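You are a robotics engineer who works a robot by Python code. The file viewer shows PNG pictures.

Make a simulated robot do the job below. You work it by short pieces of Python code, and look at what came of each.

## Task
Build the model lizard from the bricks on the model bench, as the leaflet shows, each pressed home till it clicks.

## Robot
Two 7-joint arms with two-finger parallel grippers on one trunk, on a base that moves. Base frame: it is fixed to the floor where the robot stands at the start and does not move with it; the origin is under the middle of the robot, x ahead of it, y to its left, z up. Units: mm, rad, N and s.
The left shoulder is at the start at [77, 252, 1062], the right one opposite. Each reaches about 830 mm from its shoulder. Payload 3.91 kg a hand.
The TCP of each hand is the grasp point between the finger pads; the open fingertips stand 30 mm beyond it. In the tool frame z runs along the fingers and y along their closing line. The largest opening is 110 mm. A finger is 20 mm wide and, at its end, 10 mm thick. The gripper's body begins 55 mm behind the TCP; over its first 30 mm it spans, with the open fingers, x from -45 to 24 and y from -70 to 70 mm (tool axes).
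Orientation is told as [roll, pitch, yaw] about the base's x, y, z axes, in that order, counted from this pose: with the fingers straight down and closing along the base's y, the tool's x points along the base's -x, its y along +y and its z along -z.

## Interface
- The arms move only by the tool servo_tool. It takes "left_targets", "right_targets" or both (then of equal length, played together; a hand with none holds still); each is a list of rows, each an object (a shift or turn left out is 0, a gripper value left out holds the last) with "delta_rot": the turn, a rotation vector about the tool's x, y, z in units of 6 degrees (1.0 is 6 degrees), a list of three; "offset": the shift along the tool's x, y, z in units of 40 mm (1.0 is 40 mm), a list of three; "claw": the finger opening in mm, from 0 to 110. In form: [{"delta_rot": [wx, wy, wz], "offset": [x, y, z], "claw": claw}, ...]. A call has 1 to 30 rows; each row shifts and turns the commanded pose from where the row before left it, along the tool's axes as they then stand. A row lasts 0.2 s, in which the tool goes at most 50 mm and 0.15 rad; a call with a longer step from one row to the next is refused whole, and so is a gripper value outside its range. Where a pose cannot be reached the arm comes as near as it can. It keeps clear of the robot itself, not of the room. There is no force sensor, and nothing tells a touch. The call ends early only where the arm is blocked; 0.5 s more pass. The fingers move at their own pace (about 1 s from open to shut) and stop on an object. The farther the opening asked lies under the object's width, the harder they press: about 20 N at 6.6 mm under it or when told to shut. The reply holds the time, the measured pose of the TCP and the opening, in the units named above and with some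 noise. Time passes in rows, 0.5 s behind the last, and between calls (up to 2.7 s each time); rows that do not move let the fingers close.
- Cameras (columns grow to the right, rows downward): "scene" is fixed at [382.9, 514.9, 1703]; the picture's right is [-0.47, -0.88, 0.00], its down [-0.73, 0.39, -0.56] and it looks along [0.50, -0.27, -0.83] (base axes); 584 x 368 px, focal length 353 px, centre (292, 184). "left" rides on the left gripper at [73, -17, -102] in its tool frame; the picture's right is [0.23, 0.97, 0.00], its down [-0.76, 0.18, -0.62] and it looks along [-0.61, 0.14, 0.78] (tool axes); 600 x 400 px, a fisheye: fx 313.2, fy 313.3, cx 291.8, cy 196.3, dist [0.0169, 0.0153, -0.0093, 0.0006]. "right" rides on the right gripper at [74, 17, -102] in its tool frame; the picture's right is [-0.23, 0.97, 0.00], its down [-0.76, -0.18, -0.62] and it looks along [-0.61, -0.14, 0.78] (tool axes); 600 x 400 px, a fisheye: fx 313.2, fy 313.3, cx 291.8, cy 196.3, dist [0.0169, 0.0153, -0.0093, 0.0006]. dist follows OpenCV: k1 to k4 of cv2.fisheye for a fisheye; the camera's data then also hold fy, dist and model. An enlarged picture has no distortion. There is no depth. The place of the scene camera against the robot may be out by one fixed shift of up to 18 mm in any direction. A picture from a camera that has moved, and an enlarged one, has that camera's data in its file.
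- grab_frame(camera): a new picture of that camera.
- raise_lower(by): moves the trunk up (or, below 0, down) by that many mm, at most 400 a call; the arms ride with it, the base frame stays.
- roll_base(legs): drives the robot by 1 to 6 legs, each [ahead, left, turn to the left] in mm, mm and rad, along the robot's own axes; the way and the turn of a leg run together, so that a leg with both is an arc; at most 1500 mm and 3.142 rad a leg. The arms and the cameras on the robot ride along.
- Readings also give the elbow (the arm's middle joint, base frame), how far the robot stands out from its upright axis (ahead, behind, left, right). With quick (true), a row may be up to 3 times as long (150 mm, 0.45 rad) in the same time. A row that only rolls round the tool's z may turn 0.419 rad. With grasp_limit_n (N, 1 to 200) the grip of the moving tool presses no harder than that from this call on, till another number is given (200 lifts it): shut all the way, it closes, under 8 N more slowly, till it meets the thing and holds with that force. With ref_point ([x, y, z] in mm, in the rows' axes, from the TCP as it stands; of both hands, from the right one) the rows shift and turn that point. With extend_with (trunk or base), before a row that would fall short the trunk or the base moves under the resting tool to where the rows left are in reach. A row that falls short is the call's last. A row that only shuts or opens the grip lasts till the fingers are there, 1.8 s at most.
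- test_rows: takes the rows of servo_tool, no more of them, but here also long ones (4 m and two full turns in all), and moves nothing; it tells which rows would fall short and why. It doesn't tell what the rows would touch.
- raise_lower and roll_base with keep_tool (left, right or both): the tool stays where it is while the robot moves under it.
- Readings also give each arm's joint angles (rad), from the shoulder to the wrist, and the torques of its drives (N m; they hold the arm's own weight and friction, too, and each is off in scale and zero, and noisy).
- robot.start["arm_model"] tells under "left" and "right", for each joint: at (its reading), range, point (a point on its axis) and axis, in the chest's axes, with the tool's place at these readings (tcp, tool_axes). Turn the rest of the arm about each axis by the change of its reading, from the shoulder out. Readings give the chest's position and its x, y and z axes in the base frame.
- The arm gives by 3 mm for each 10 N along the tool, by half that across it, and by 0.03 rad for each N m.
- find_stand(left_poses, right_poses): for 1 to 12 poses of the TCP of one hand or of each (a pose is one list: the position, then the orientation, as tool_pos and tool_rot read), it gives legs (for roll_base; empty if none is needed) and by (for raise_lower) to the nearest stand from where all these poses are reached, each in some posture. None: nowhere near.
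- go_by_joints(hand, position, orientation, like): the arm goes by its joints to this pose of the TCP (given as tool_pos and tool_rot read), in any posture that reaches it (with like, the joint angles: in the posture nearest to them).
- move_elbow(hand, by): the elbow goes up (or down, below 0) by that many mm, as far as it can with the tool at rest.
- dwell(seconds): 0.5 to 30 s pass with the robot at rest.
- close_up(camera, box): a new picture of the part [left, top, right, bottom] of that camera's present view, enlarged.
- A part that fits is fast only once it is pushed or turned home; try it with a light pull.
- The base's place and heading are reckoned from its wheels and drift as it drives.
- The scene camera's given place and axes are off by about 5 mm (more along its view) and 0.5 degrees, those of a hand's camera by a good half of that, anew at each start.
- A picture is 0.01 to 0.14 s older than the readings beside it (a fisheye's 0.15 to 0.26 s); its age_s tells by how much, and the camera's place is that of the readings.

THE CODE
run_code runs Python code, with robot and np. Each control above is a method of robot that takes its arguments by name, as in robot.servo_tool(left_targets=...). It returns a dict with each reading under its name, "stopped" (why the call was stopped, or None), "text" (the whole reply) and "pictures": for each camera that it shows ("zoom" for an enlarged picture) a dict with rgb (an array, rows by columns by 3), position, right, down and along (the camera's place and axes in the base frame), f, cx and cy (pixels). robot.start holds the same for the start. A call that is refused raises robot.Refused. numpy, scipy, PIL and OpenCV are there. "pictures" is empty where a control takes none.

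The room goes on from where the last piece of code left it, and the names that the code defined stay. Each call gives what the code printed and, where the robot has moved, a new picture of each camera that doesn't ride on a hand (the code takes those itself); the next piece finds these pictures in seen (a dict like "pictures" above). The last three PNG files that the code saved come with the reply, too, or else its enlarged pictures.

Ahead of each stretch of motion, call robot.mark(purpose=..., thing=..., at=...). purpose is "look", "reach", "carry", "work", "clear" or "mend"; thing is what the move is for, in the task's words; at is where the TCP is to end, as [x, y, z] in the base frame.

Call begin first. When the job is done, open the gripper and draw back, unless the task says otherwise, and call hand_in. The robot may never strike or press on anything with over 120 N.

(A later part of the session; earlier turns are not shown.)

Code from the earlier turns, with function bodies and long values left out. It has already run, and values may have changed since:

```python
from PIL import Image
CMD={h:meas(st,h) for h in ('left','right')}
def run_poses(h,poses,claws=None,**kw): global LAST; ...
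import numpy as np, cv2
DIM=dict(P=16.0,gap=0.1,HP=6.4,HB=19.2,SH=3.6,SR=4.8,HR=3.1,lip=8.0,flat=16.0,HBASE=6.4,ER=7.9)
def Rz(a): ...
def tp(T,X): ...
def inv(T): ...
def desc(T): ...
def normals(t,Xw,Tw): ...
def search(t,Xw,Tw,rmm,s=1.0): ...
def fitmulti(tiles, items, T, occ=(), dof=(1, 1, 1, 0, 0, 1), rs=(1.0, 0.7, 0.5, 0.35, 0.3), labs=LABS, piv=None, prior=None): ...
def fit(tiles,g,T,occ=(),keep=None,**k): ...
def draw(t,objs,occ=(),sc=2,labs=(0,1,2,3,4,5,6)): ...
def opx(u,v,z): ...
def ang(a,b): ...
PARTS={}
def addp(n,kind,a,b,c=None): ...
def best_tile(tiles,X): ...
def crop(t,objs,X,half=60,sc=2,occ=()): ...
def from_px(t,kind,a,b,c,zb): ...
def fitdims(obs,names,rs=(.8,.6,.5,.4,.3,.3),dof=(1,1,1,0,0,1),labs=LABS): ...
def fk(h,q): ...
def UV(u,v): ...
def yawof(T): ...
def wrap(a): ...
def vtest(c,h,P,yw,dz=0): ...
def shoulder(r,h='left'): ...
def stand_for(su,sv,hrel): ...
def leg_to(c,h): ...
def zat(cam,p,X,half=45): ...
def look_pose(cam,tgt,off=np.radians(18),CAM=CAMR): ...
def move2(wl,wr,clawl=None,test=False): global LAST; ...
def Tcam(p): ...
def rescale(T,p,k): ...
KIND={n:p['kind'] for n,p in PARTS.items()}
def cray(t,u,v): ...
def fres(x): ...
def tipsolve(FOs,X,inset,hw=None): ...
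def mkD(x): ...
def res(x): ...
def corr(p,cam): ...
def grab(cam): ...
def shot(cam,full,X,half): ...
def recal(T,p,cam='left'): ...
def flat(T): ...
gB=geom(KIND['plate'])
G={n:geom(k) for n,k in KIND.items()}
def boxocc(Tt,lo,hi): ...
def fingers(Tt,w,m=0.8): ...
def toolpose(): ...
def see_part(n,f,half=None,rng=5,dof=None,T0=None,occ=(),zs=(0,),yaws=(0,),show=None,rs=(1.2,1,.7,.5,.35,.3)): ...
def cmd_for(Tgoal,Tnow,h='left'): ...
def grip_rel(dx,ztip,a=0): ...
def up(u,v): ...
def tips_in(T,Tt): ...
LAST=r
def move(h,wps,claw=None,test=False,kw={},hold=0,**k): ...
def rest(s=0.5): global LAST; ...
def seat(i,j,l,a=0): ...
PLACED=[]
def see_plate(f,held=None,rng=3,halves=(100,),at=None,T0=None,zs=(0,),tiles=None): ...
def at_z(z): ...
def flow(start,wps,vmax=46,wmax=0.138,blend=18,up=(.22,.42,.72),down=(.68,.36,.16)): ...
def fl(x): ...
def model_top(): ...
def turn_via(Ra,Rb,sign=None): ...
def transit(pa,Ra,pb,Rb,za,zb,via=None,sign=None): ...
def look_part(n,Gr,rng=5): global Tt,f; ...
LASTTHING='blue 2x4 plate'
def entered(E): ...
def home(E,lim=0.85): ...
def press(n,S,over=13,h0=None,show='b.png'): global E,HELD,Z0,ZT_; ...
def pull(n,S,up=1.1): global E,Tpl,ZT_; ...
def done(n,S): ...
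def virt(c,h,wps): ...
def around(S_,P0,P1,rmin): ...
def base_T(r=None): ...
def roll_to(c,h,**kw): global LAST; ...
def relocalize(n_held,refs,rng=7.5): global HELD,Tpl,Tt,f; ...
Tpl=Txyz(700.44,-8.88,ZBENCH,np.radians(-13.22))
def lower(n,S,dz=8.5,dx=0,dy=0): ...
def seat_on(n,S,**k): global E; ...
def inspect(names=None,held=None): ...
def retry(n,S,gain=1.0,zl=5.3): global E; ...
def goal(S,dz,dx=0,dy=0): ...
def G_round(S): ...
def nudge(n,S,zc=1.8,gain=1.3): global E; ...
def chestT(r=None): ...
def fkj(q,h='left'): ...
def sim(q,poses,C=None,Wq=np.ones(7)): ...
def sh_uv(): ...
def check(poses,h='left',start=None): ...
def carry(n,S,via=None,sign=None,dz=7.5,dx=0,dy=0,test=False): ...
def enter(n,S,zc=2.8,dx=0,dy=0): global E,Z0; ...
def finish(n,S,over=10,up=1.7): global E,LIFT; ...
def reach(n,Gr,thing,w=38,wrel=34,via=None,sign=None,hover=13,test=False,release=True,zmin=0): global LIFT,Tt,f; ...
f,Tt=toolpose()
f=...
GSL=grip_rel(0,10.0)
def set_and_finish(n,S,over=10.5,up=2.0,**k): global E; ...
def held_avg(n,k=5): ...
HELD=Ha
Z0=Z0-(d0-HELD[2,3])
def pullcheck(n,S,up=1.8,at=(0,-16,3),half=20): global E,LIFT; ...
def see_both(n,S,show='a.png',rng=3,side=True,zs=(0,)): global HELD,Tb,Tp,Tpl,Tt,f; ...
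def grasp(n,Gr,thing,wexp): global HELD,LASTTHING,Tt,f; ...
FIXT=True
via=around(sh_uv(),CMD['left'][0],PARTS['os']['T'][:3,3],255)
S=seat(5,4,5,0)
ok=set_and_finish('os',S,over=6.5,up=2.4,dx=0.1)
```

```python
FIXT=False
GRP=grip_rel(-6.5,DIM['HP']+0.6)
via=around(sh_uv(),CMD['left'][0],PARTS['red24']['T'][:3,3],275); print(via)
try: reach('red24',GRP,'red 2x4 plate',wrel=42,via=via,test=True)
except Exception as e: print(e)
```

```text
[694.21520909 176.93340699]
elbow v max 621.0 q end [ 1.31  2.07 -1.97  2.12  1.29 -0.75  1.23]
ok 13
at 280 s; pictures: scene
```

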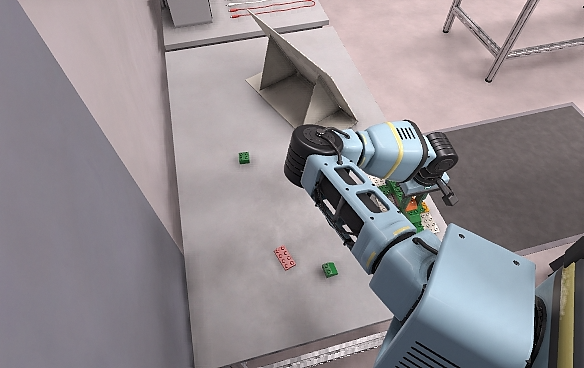

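```python
ok=reach('red24',GRP,'red 2x4 plate',wrel=42,via=via); print(ok)
try:
    T1,q,_=see_part('gs3',f,rng=6,zs=(-2,0,2),yaws=np.radians([-2,0,2])); print('gs3',desc(T1),q)
except Exception as e: print('not seen',e)
```

```text
elbow v max 621.0 q end [ 1.31  2.07 -1.97  2.12  1.29 -0.75  1.23]
t=280.7 left pos=[672.0, -5.0, 902.5] rot=[-0.003, -0.002, -0.237] w=41.6 elbow=[732.1, 284.3, 1183.3] stopped=None
t=283.7 left pos=[711.1, 359.9, 870.2] rot=[-0.004, 0.005, 0.037] w=37.4 elbow=[608.8, 540.1, 1294.3] stopped=None
elbow uv [ 63. 620.] q [1.307, 2.056, -1.984, 2.11, 1.292, -0.747, 1.222]
red24 p=[716.62 359.61 823.46] rpy=[0.   0.   2.31] {'n': 556, 'inl': 0.93, 'rms': 0.07} moved [-0.6 -0.3  1.9]
tips in part p=[-5.04  1.63 18.29] rpy=[-0.01  0.22 -0.26]
True
gs3 p=[629.97 272.95 823.45] rpy=[ 0.    0.   81.08] {'n': 39, 'inl': 0.97, 'rms': 0.035}
at 284 s; pictures: scene, a.png
```

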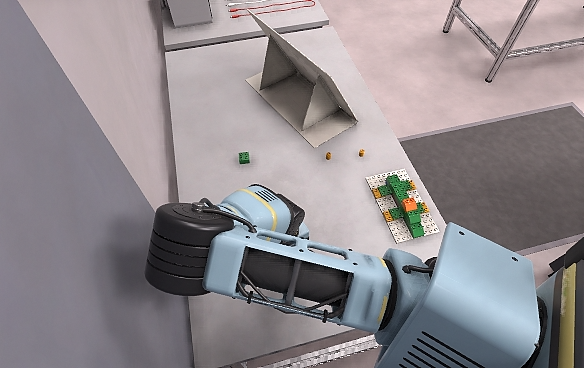

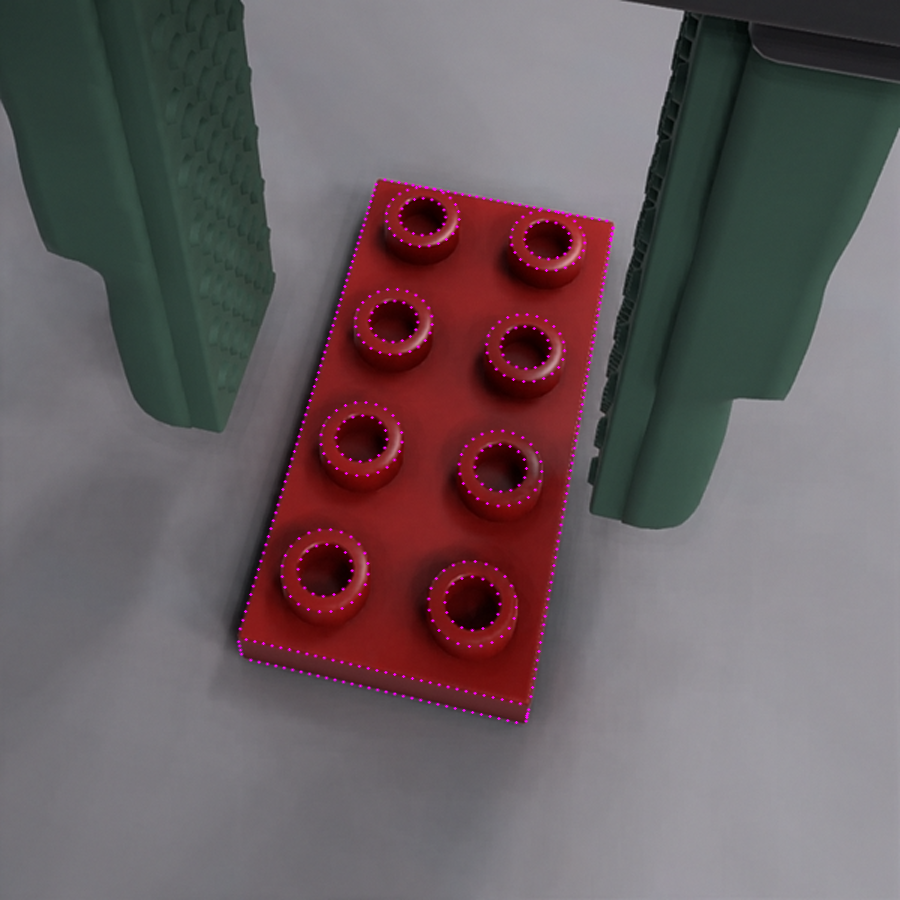

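```python
GRP=grip_rel(-7.5,DIM['HP']+0.6)
ok=grasp('red24',GRP,'red 2x4 plate',24.6); print(ok)
S=seat(11,4,5)
if ok:
    via=around(sh_uv(),CMD['left'][0],tp(Tpl@S,[0,0,0]),275)
    E=carry('red24',S,via=via,dz=8.0)
```

```text
t=285.4 left pos=[708.9, 358.2, 857.6] rot=[-0.006, -0.006, 0.045] w=24.5 elbow=[616.0, 533.8, 1284.8] stopped=None
tips in part p=[-7.05  0.27  6.62] rpy=[-0.1  -0.25  0.01] {'n': 439, 'inl': 0.94, 'rms': 0.07}
True
elbow v max 623.0 q end [ 1.46  1.09 -1.57  1.59  1.41 -1.29  1.36]
t=288.5 left pos=[755.3, -25.1, 905.3] rot=[-0.005, -0.002, -0.233] w=24.0 elbow=[732.6, 270.0, 1183.6] stopped=None
q [1.468, 1.096, -1.566, 1.604, 1.41, -1.293, 1.36]
plate p=[702.75 -11.23 822.2 ] rpy=[ -0.07   0.13 -13.49] {'n': 1945, 'inl': 0.88, 'rms': 0.085}
tips in part p=[-6.94  0.3   6.36] rpy=[-0.06 -0.49 -0.09] {'n': 432, 'inl': 0.95, 'rms': 0.079}
PART vs SEAT p=[-2.41 -0.82  9.46] rpy=[-0.    0.33  0.26]
at 289 s; pictures: scene, b.png, a.png
```

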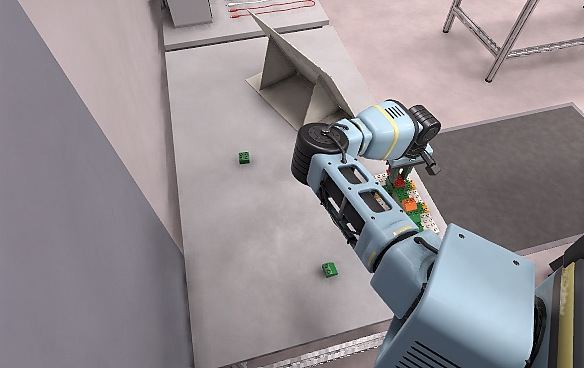

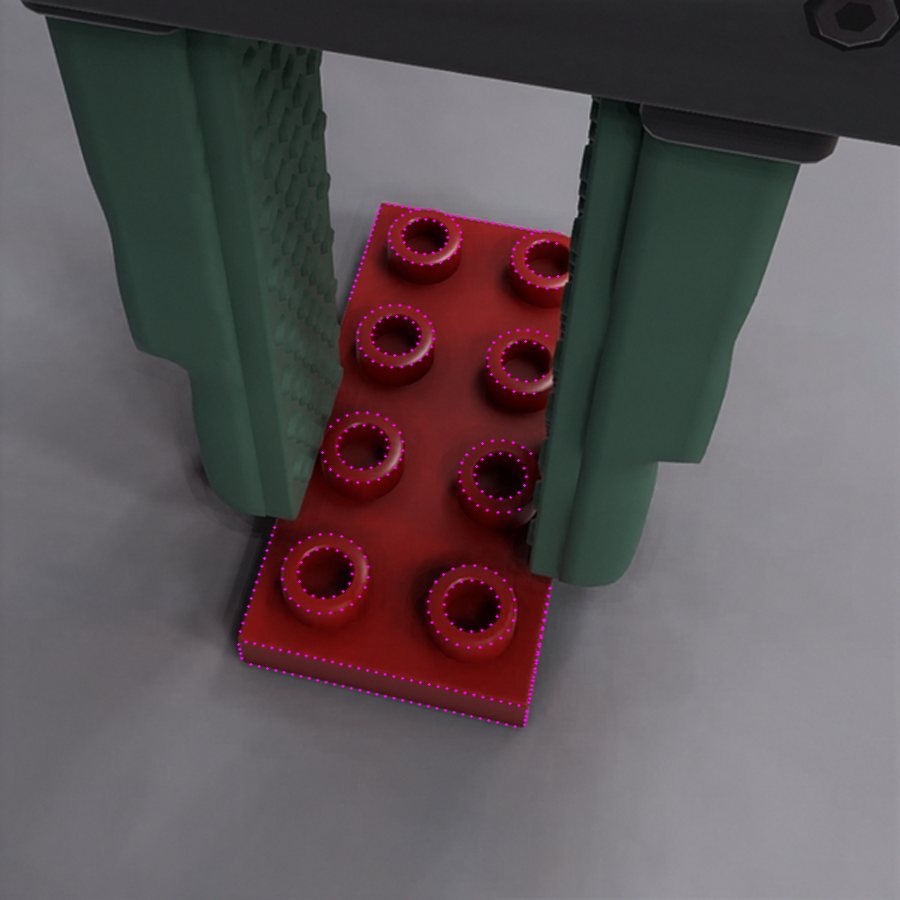

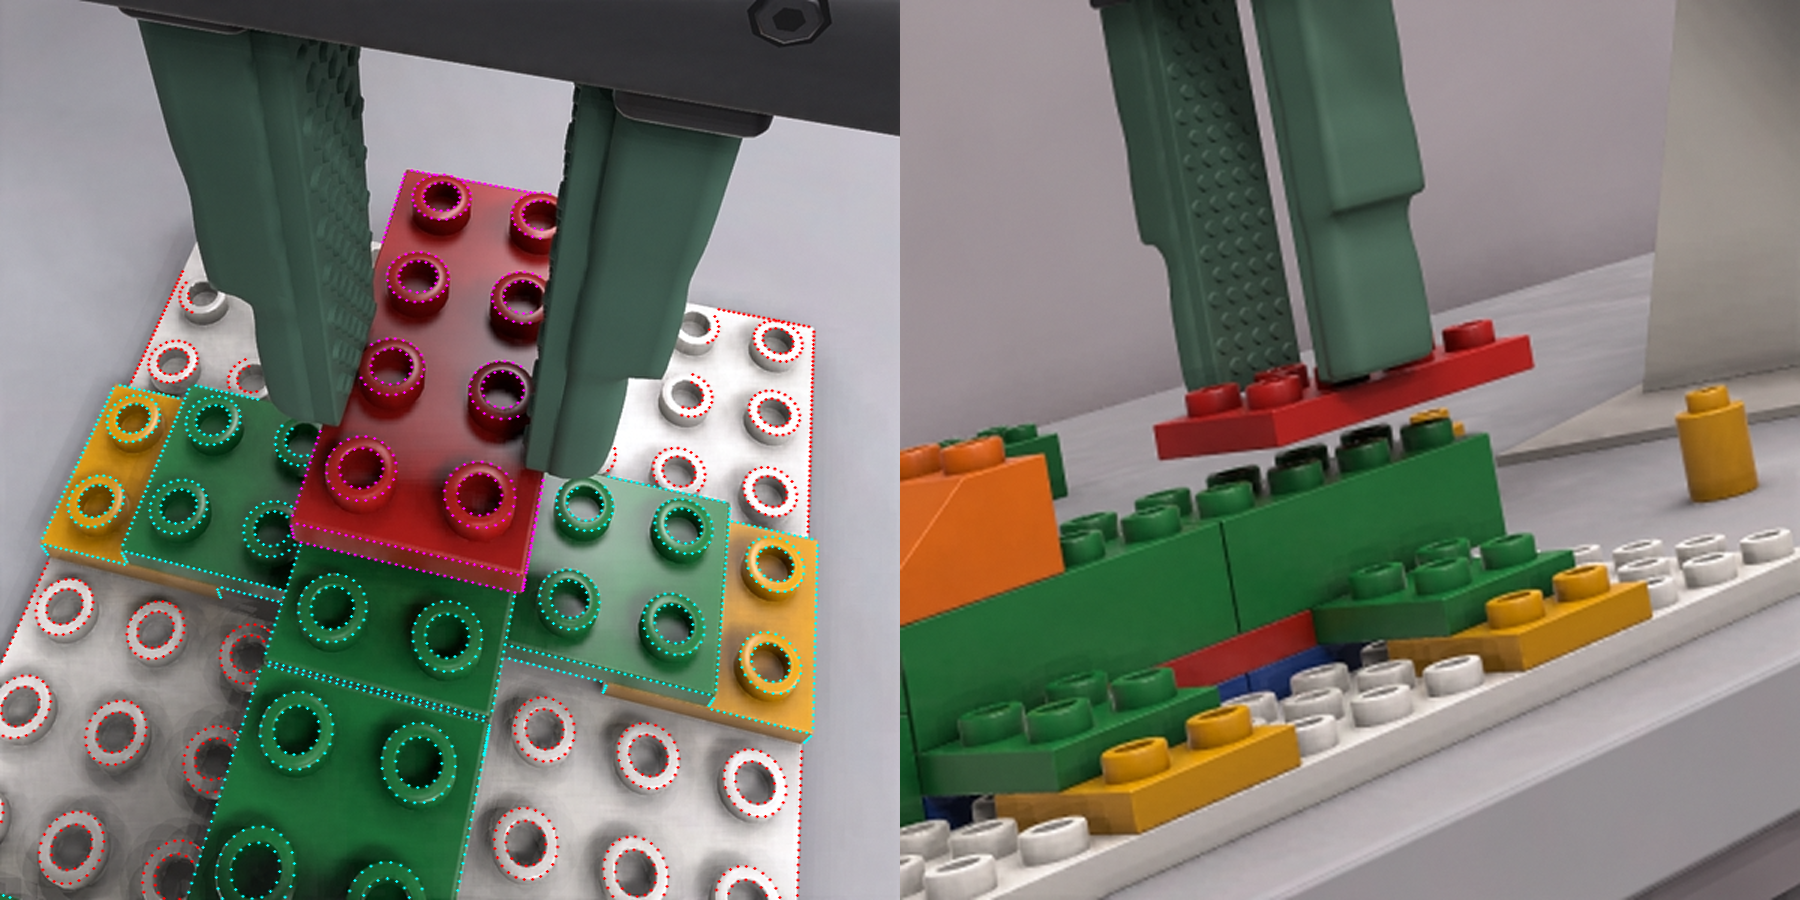

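```python
ok=set_and_finish('red24',S,over=10,up=2.2); print(ok)
```

```text
t=289.4 left pos=[758.7, -24.5, 901.7] rot=[-0.003, -0.002, -0.241] w=24.0 elbow=[731.9, 267.5, 1180.8] stopped=None
plate p=[702.41 -10.63 822.89] rpy=[ -0.03   0.15 -13.49] {'n': 1910, 'inl': 0.88, 'rms': 0.084}
tips in part p=[-6.89  0.3   6.21] rpy=[-0.13 -0.54 -0.1 ] {'n': 432, 'inl': 0.93, 'rms': 0.079}
PART vs SEAT p=[-0.04  0.43  6.75] rpy=[ 0.06  0.36 -0.24]
t=290.8 left pos=[757.0, -26.3, 899.6] rot=[-0.004, -0.002, -0.238] w=24.0 elbow=[732.6, 270.1, 1179.0] stopped=None
plate p=[702.23 -11.15 822.83] rpy=[ -0.12   0.2  -13.51] {'n': 1909, 'inl': 0.88, 'rms': 0.083}
tips in part p=[-6.93  0.3   6.33] rpy=[-0.1  -0.52 -0.09] {'n': 432, 'inl': 0.95, 'rms': 0.078}
PART vs SEAT p=[-0.15 -0.11  4.07] rpy=[ 0.02  0.32 -0.06]
entered True
t=292.3 left pos=[756.8, -25.3, 893.1] rot=[-0.007, -0.004, -0.237] w=24.6 elbow=[731.5, 264.7, 1178.5] stopped=None
plate p=[701.56 -11.7  822.76] rpy=[ -0.11   0.17 -13.6 ] {'n': 1901, 'inl': 0.88, 'rms': 0.083}
tips in part p=[-6.77  0.29  4.74] rpy=[-0.05 -0.56 -0.07] {'n': 436, 'inl': 0.96, 'rms': 0.076}
PART vs SEAT p=[-0.13 -0.12  0.65] rpy=[-0.09  0.27 -0.05]
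torques [7.73, 2.69, 2.87, -0.57, -0.28, 0.87, 0.13]
t=293.6 left pos=[758.2, -24.0, 896.2] rot=[-0.003, -0.004, -0.237] w=24.6 elbow=[732.0, 270.5, 1179.0] stopped=None
plate p=[703.67 -10.78 823.32] rpy=[  0.    -0.23 -13.71] {'n': 1898, 'inl': 0.88, 'rms': 0.085}
tips in part p=[-6.78  0.27  4.7 ] rpy=[ 0.02 -0.17 -0.1 ] {'n': 440, 'inl': 0.94, 'rms': 0.075}
PART vs SEAT p=[-0.15 -0.09  0.72] rpy=[-0.16  0.25 -0.03]
lift 2.0
True
at 294 s; pictures: scene, b.png, a.png
```

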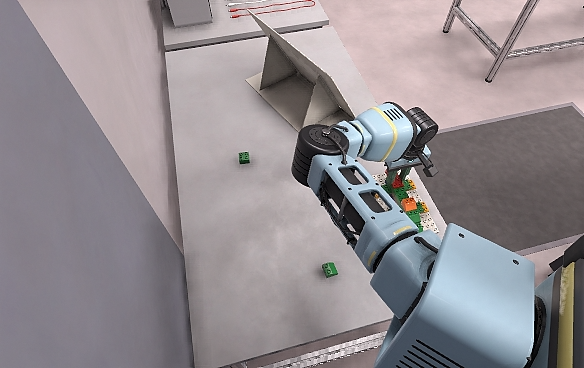

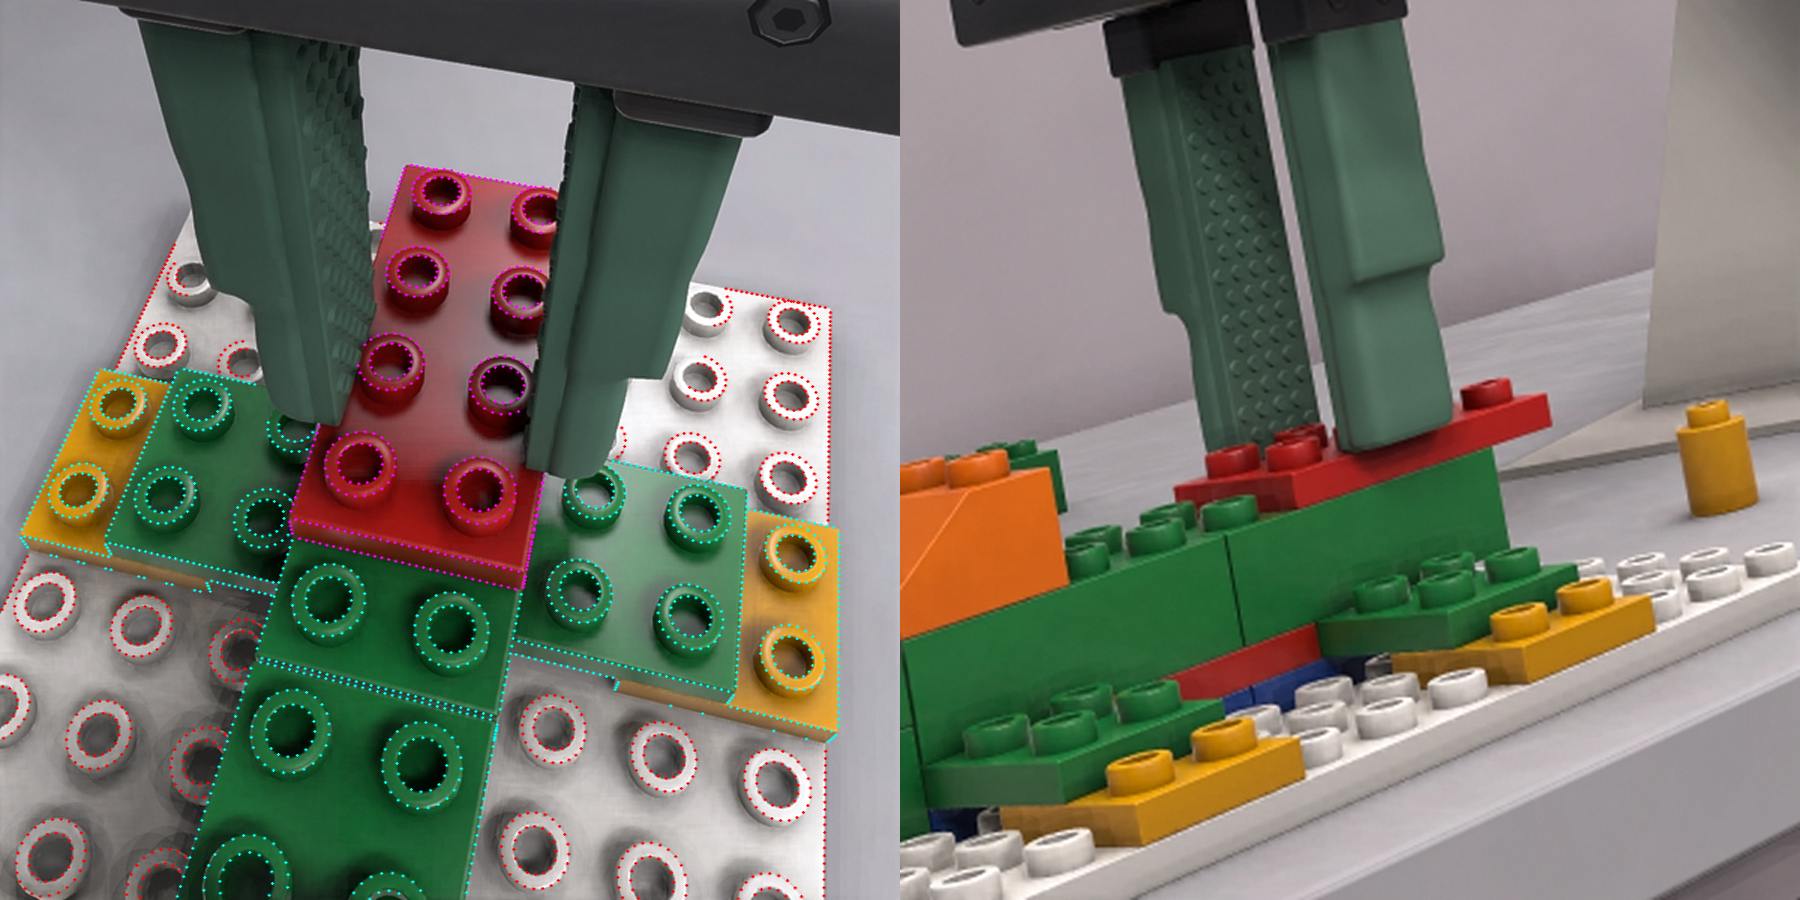

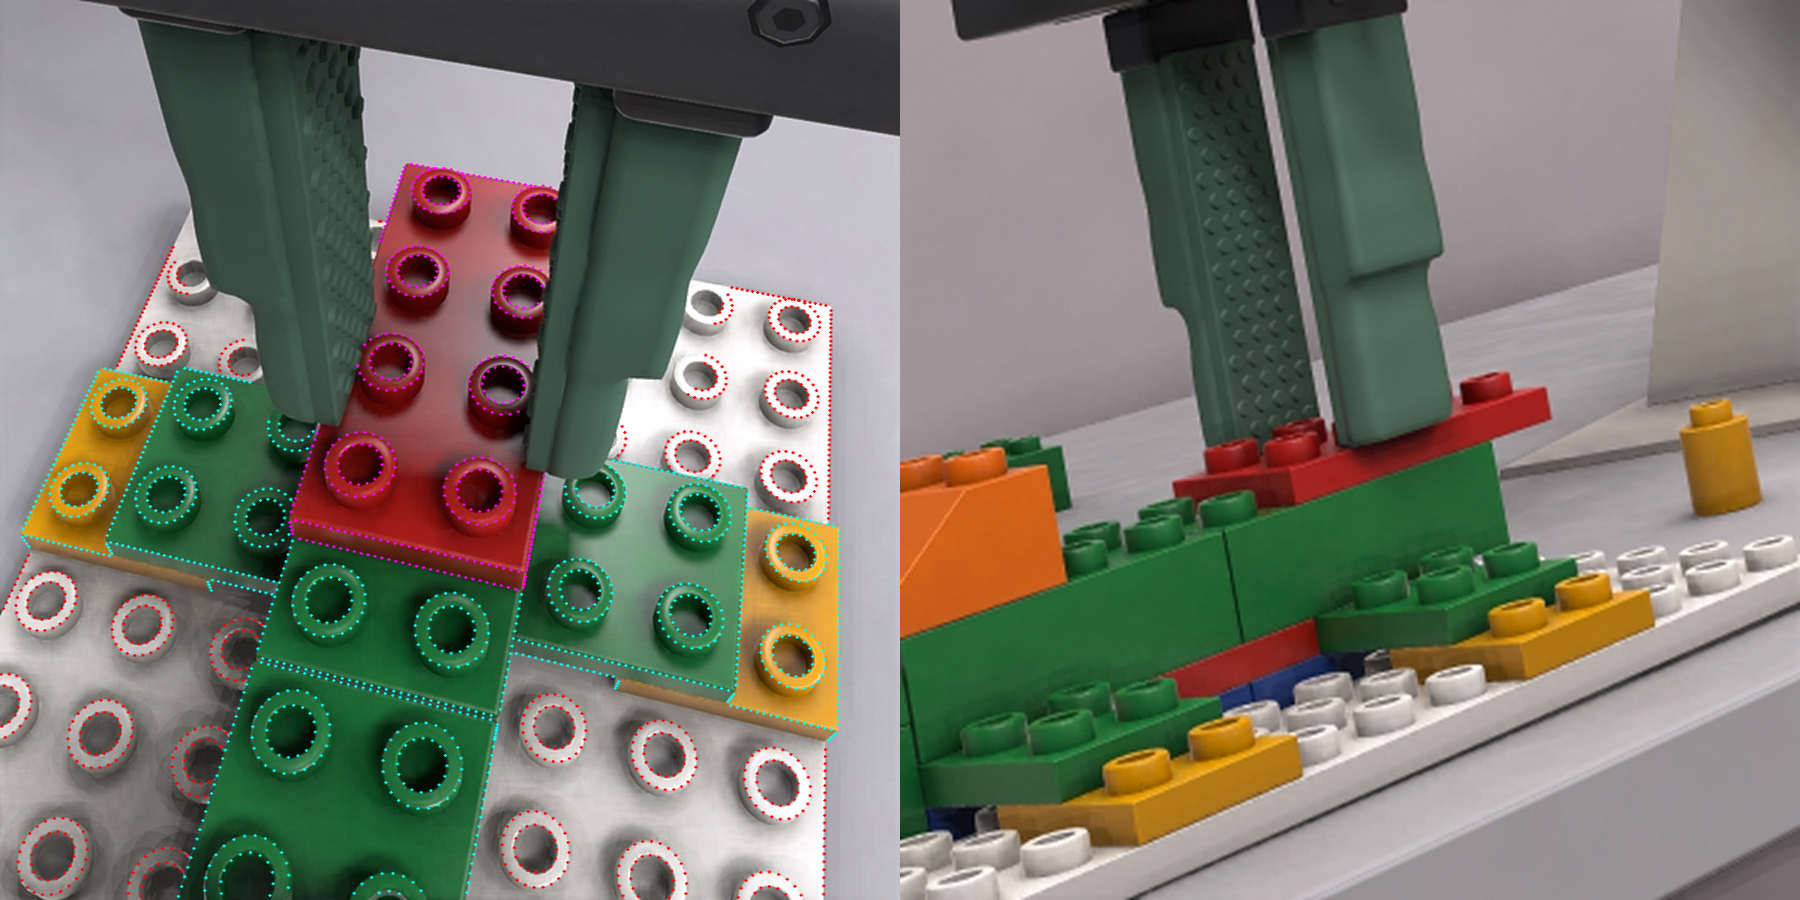

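```python
FIXT=True
GSH=grip_rel(1.0,10.0,np.pi)
via=around(sh_uv(),CMD['left'][0],PARTS['gs3']['T'][:3,3],270); print(via)
try: reach('gs3',GSH,'green slope',w=47,wrel=34,via=via,hover=15,test=True)
except Exception as e: print(e)
```

```text
[693.74264526 123.49645741]
elbow v max 595.0 q end [ 1.2   1.9  -1.88  2.41  0.96 -0.88  0.04]
ok 15
at 294 s; pictures: scene
```

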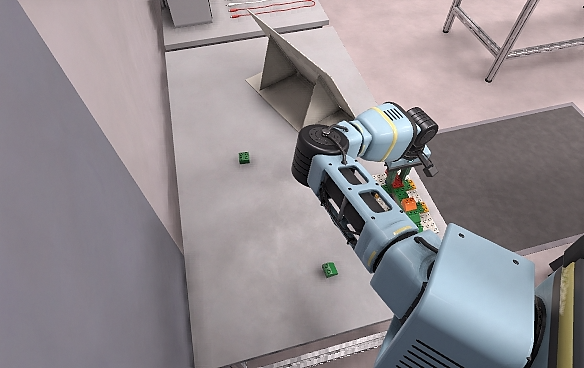

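```python
ok=reach('gs3',GSH,'green slope',w=47,wrel=34,via=via,hover=15); print(ok)
```

```text
elbow v max 595.0 q end [ 1.2   1.9  -1.88  2.41  0.96 -0.88  0.04]
t=294.7 left pos=[757.7, -26.4, 895.4] rot=[-0.003, -0.002, -0.242] w=34.2 elbow=[731.2, 267.6, 1180.1] stopped=None
t=298.1 left pos=[631.4, 276.7, 875.2] rot=[0.004, -0.004, -1.733] w=47.7 elbow=[653.0, 501.1, 1278.1] stopped=None
elbow uv [115. 593.] q [1.175, 1.885, -1.881, 2.395, 0.946, -0.86, 0.044]
gs3 p=[630.96 272.71 821.74] rpy=[ 0.    0.   80.62] {'n': 340, 'inl': 0.92, 'rms': 0.078} moved [ 1.1 -0.8  0.1]
tips in part p=[ 2.82 -0.25 24.47] rpy=[ 2.3000e-01 -8.0000e-02 -1.7987e+02]
True
at 299 s; pictures: scene, a.png
```

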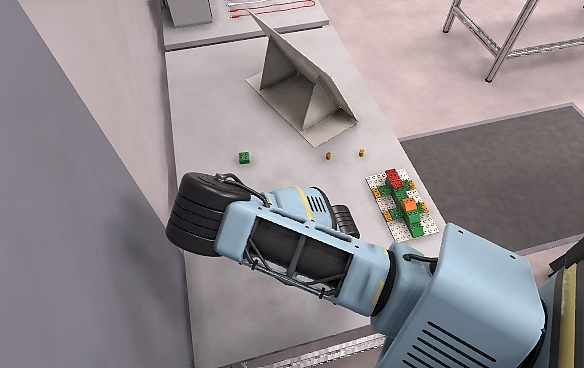

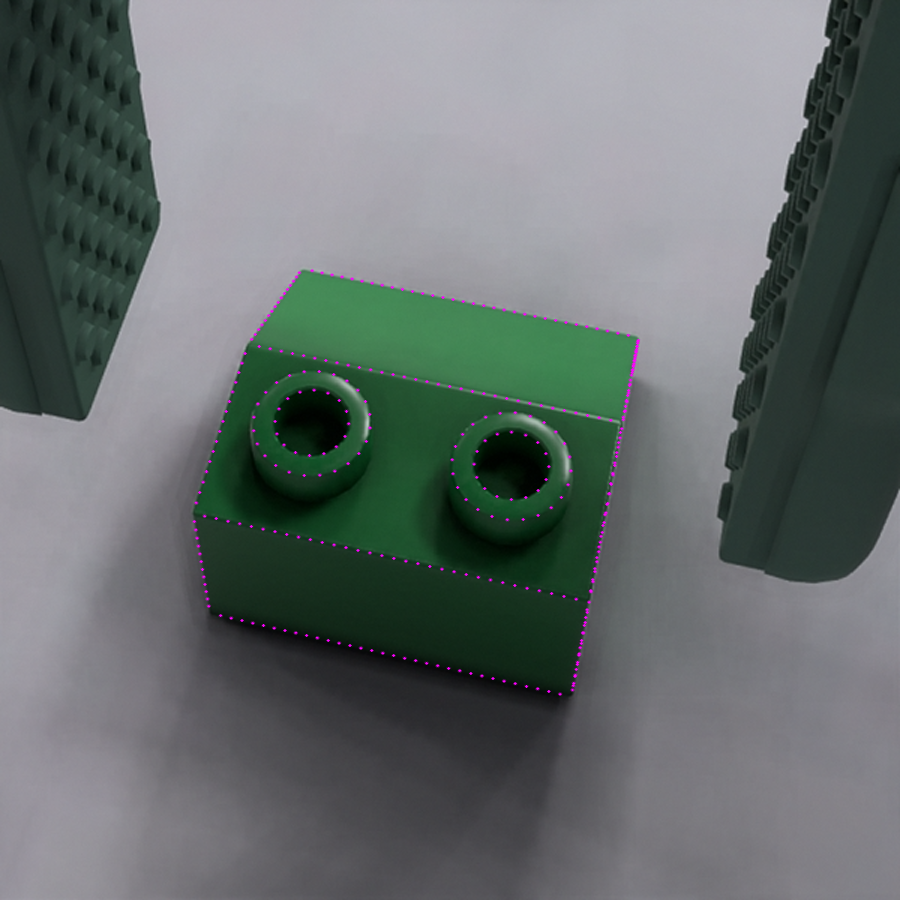

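```python
ok=grasp('gs3',GSH,'green slope',30.8); print(ok)
S=seat(12,4,6,np.pi)
if ok:
    via=around(sh_uv(),CMD['left'][0],tp(Tpl@S,[0,0,0]),270)
    E=carry('gs3',S,via=via,dz=8.0)
```

```text
t=300.1 left pos=[630.1, 274.1, 863.0] rot=[-0.006, -0.002, -1.733] w=30.7 elbow=[659.2, 487.3, 1271.0] stopped=None
tips in part p=[ 0.23 -0.23  9.96] rpy=[   0.      0.   -179.32] {'n': 254, 'inl': 0.91, 'rms': 0.093}
True
elbow v max 599.0 q end [ 1.44  1.07 -1.51  1.49  1.43 -1.33  1.27]
t=304.0 left pos=[781.6, -28.6, 912.6] rot=[-0.004, -0.001, -0.227] w=30.7 elbow=[727.4, 263.2, 1186.1] stopped=None
q [1.464, 1.073, -1.541, 1.494, 1.436, -1.309, 1.271]
plate p=[703.79 -10.05 823.24] rpy=[ -0.02   0.22 -13.68] {'n': 1887, 'inl': 0.89, 'rms': 0.085}
tips in part p=[-0.1  -0.31  9.48] rpy=[   0.      0.   -179.44] {'n': 253, 'inl': 0.94, 'rms': 0.076}
PART vs SEAT p=[-0.61 -1.05  8.27] rpy=[0.09 0.2  0.14]
   free tilt p=[-0.58 -1.06  8.29] rpy=[0.08 0.11 0.15] {'n': 253, 'inl': 0.95, 'rms': 0.077}
at 304 s; pictures: scene, b.png, a.png
```

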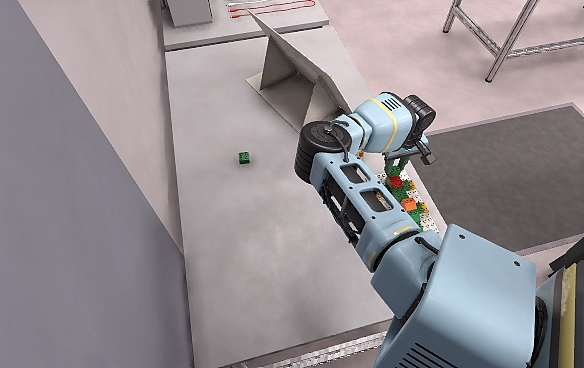

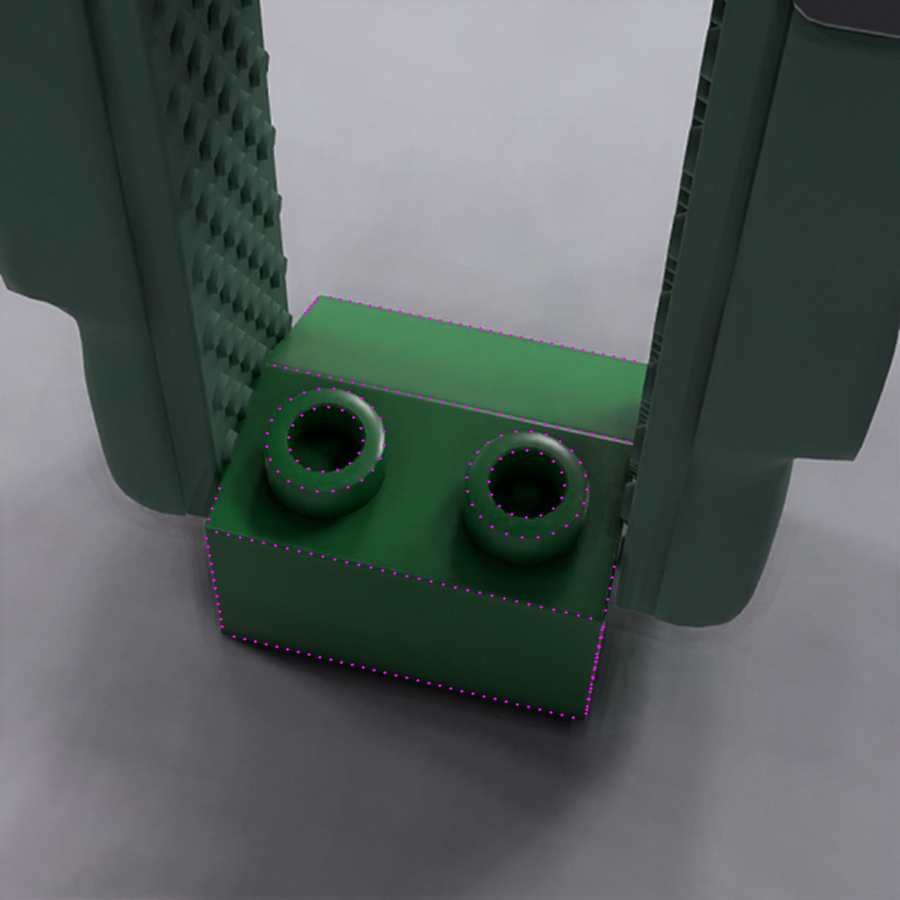

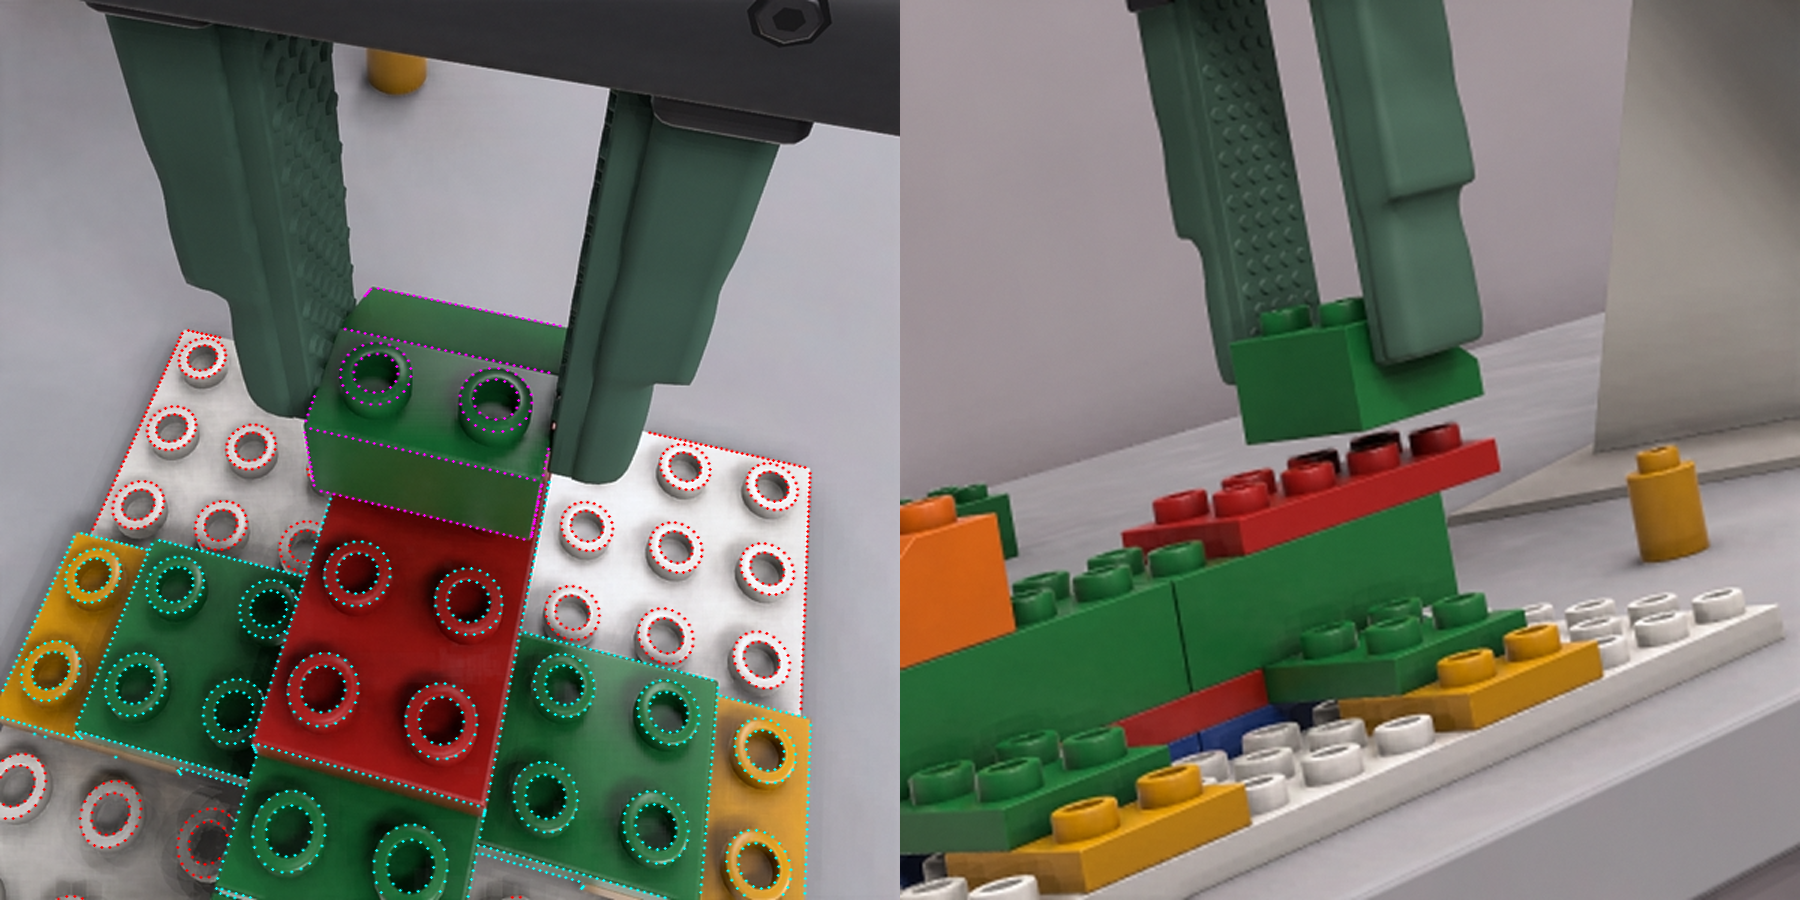

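```python
E=enter('gs3',S); ok=entered(E); print('entered',ok)
if not ok and E[2,3]<4.9 and np.hypot(E[0,3],E[1,3])<0.85: ok=nudge('gs3',S,zc=2.4,gain=1.15)
if ok:
    E=press('gs3',S,over=3.2); print(Z0, CMD['left'][0], LAST['left_tool_pos'], home(E))
    inspect(['g24a','red24','g24b','gp1','gp2'],held='gs3')
```

```text
t=304.9 left pos=[781.0, -29.6, 912.4] rot=[-0.004, -0.001, -0.227] w=30.7 elbow=[733.6, 264.9, 1184.1] stopped=None
plate p=[703.94 -10.38 823.58] rpy=[ -0.12   0.2  -13.59] {'n': 1880, 'inl': 0.89, 'rms': 0.084}
tips in part p=[-0.19 -0.33  9.28] rpy=[   0.      0.   -179.51] {'n': 253, 'inl': 0.95, 'rms': 0.08}
PART vs SEAT p=[-0.13 -0.03  7.38] rpy=[0.08 0.19 0.19]
   free tilt p=[-0.1   0.    7.41] rpy=[0.16 0.08 0.16] {'n': 253, 'inl': 0.94, 'rms': 0.079}
t=306.3 left pos=[779.9, -31.0, 908.5] rot=[-0.004, -0.003, -0.227] w=30.7 elbow=[726.7, 261.1, 1185.7] stopped=None
plate p=[703.39 -10.95 823.  ] rpy=[ 1.000e-02  1.400e-01 -1.363e+01] {'n': 1881, 'inl': 0.89, 'rms': 0.084}
tips in part p=[-0.02 -0.2   9.56] rpy=[   0.      0.   -179.39] {'n': 254, 'inl': 0.94, 'rms': 0.075}
PART vs SEAT p=[-0.19  0.05  3.45] rpy=[ 0.13  0.31 -0.01]
   free tilt p=[-0.18 -0.02  3.46] rpy=[-0.16  0.27  0.09] {'n': 254, 'inl': 0.94, 'rms': 0.073}
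entered True
t=307.8 left pos=[780.7, -29.2, 905.5] rot=[-0.004, -0.003, -0.227] w=30.7 elbow=[730.2, 264.1, 1182.2] stopped=None
plate p=[702.42 -10.76 822.35] rpy=[ -0.04   0.25 -13.65] {'n': 1855, 'inl': 0.88, 'rms': 0.081}
tips in part p=[ 0.08 -0.22  9.83] rpy=[   0.      0.   -179.41] {'n': 254, 'inl': 0.94, 'rms': 0.071}
PART vs SEAT p=[-0.32  0.09 -0.17] rpy=[0.08 0.3  0.01]
   free tilt p=[-0.31  0.03 -0.16] rpy=[-0.18  0.28  0.1 ] {'n': 254, 'inl': 0.94, 'rms': 0.07}
torques [12.43, 3.27, 6.15, -0.31, 0.02, 0.44, 0.13]
906.2841183955662 [780.04322183 -31.29831253 902.81752703] [780.7, -29.2, 905.5] True
   gp1 p=[0.09 0.1  0.97] rpy=[-0.28 -0.8   0.13] {'n': 260, 'inl': 0.84, 'rms': 0.078} 814
   gp2 p=[-0.1   0.01  0.49] rpy=[-0.01  0.16 -0.05] {'n': 238, 'inl': 0.86, 'rms': 0.074} 797
   g24a p=[-0.09  0.01  0.52] rpy=[ 0.39  0.26 -0.09] {'n': 145, 'inl': 0.97, 'rms': 0.075} 1158
   red24 p=[-0.33 -0.22  0.67] rpy=[-0.17  1.17  0.02] {'n': 264, 'inl': 0.94, 'rms': 0.087} 1131
at 308 s; pictures: scene, a.png, b.png
```

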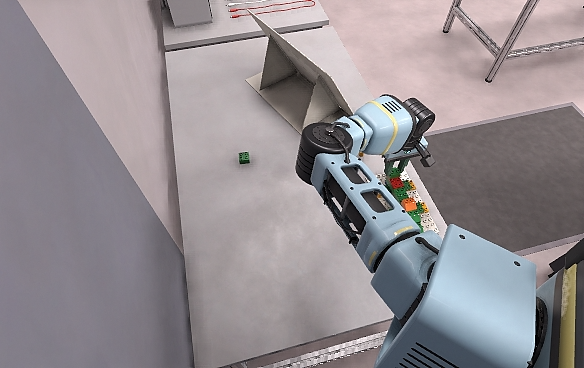

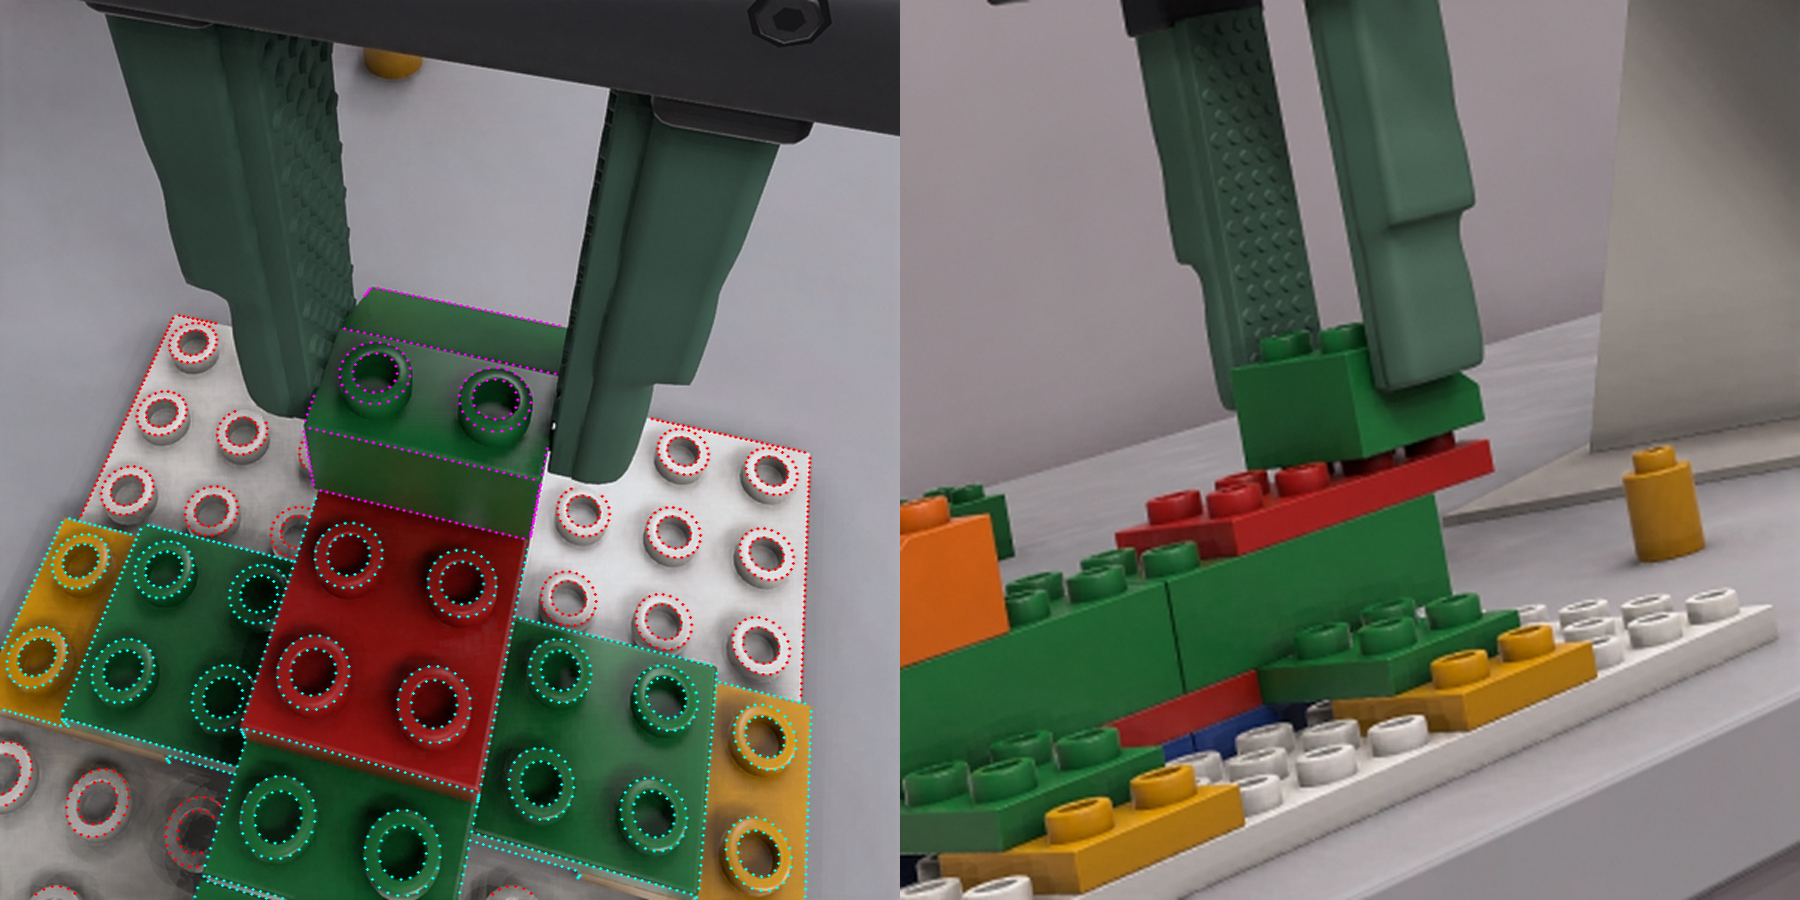

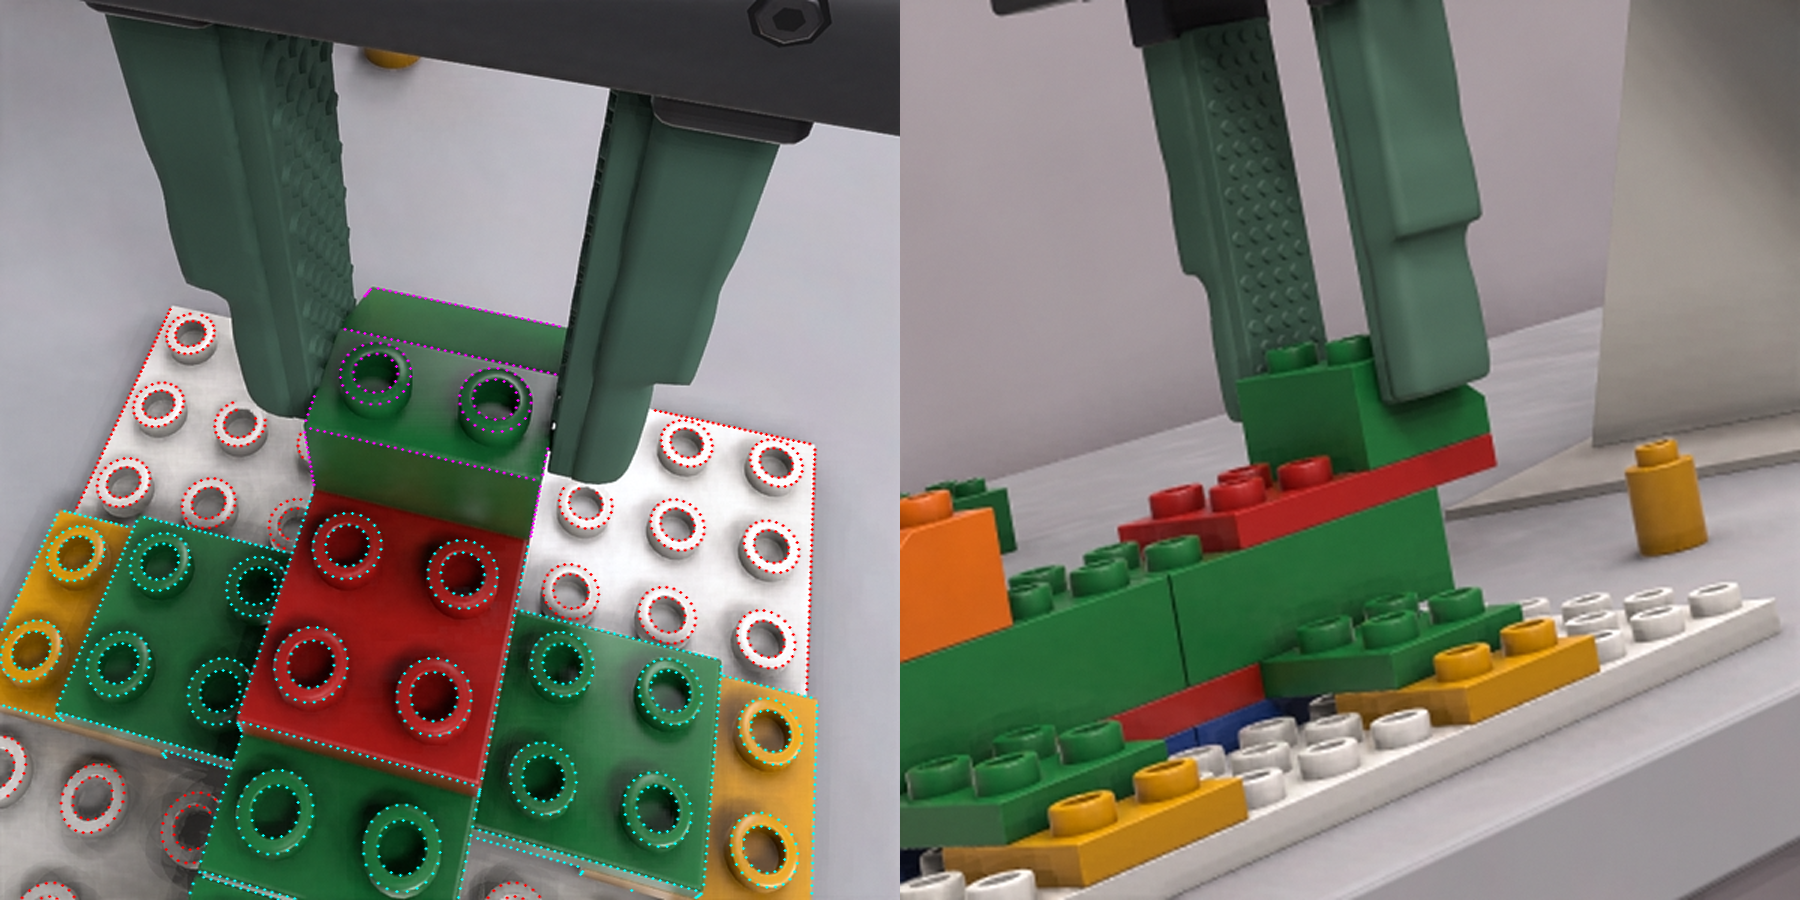

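```python
robot.mark(purpose='work',thing='green slope',at=fl(at_z(Z0)[0]))
run_poses('left',[at_z(Z0-4.6),at_z(Z0-5.4)])
pullcheck('gs3',S,up=1.6,at=(20,16,-8),half=22)
inspect(['g24a','red24','g24b','gp1','gp2'],held='gs3')
```

```text
t=308.8 left pos=[780.8, -29.2, 905.5] rot=[-0.004, -0.003, -0.227] w=30.7 elbow=[730.2, 264.1, 1182.2] stopped=None
t=309.7 left pos=[779.8, -30.7, 906.5] rot=[-0.004, -0.003, -0.227] w=30.7 elbow=[727.5, 261.9, 1180.1] stopped=None
plate p=[703.25 -10.7  823.63] rpy=[ -0.06  -0.11 -13.58] {'n': 1861, 'inl': 0.88, 'rms': 0.084}
tips in part p=[ 0.05 -0.21  9.71] rpy=[   0.      0.   -179.43] {'n': 254, 'inl': 0.94, 'rms': 0.073}
PART vs SEAT p=[-0.27  0.07 -0.03] rpy=[ 0.09  0.11 -0.03]
   free tilt p=[-0.27  0.   -0.02] rpy=[-0.16  0.1   0.06] {'n': 254, 'inl': 0.94, 'rms': 0.071}
lift 1.3 True
   gp1 p=[0.07 0.08 0.9 ] rpy=[-0.27 -0.78  0.14] {'n': 260, 'inl': 0.86, 'rms': 0.077} 814
   gp2 p=[-0.14  0.03  0.56] rpy=[ 0.08  0.06 -0.01] {'n': 239, 'inl': 0.86, 'rms': 0.075} 798
   g24a p=[-0.08  0.02  0.62] rpy=[ 0.4   0.2  -0.06] {'n': 145, 'inl': 0.97, 'rms': 0.07} 1157
   red24 p=[-0.28 -0.21  0.7 ] rpy=[-0.15  0.95 -0.01] {'n': 264, 'inl': 0.95, 'rms': 0.085} 1130
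at 310 s; pictures: scene, a.png, b.png
```

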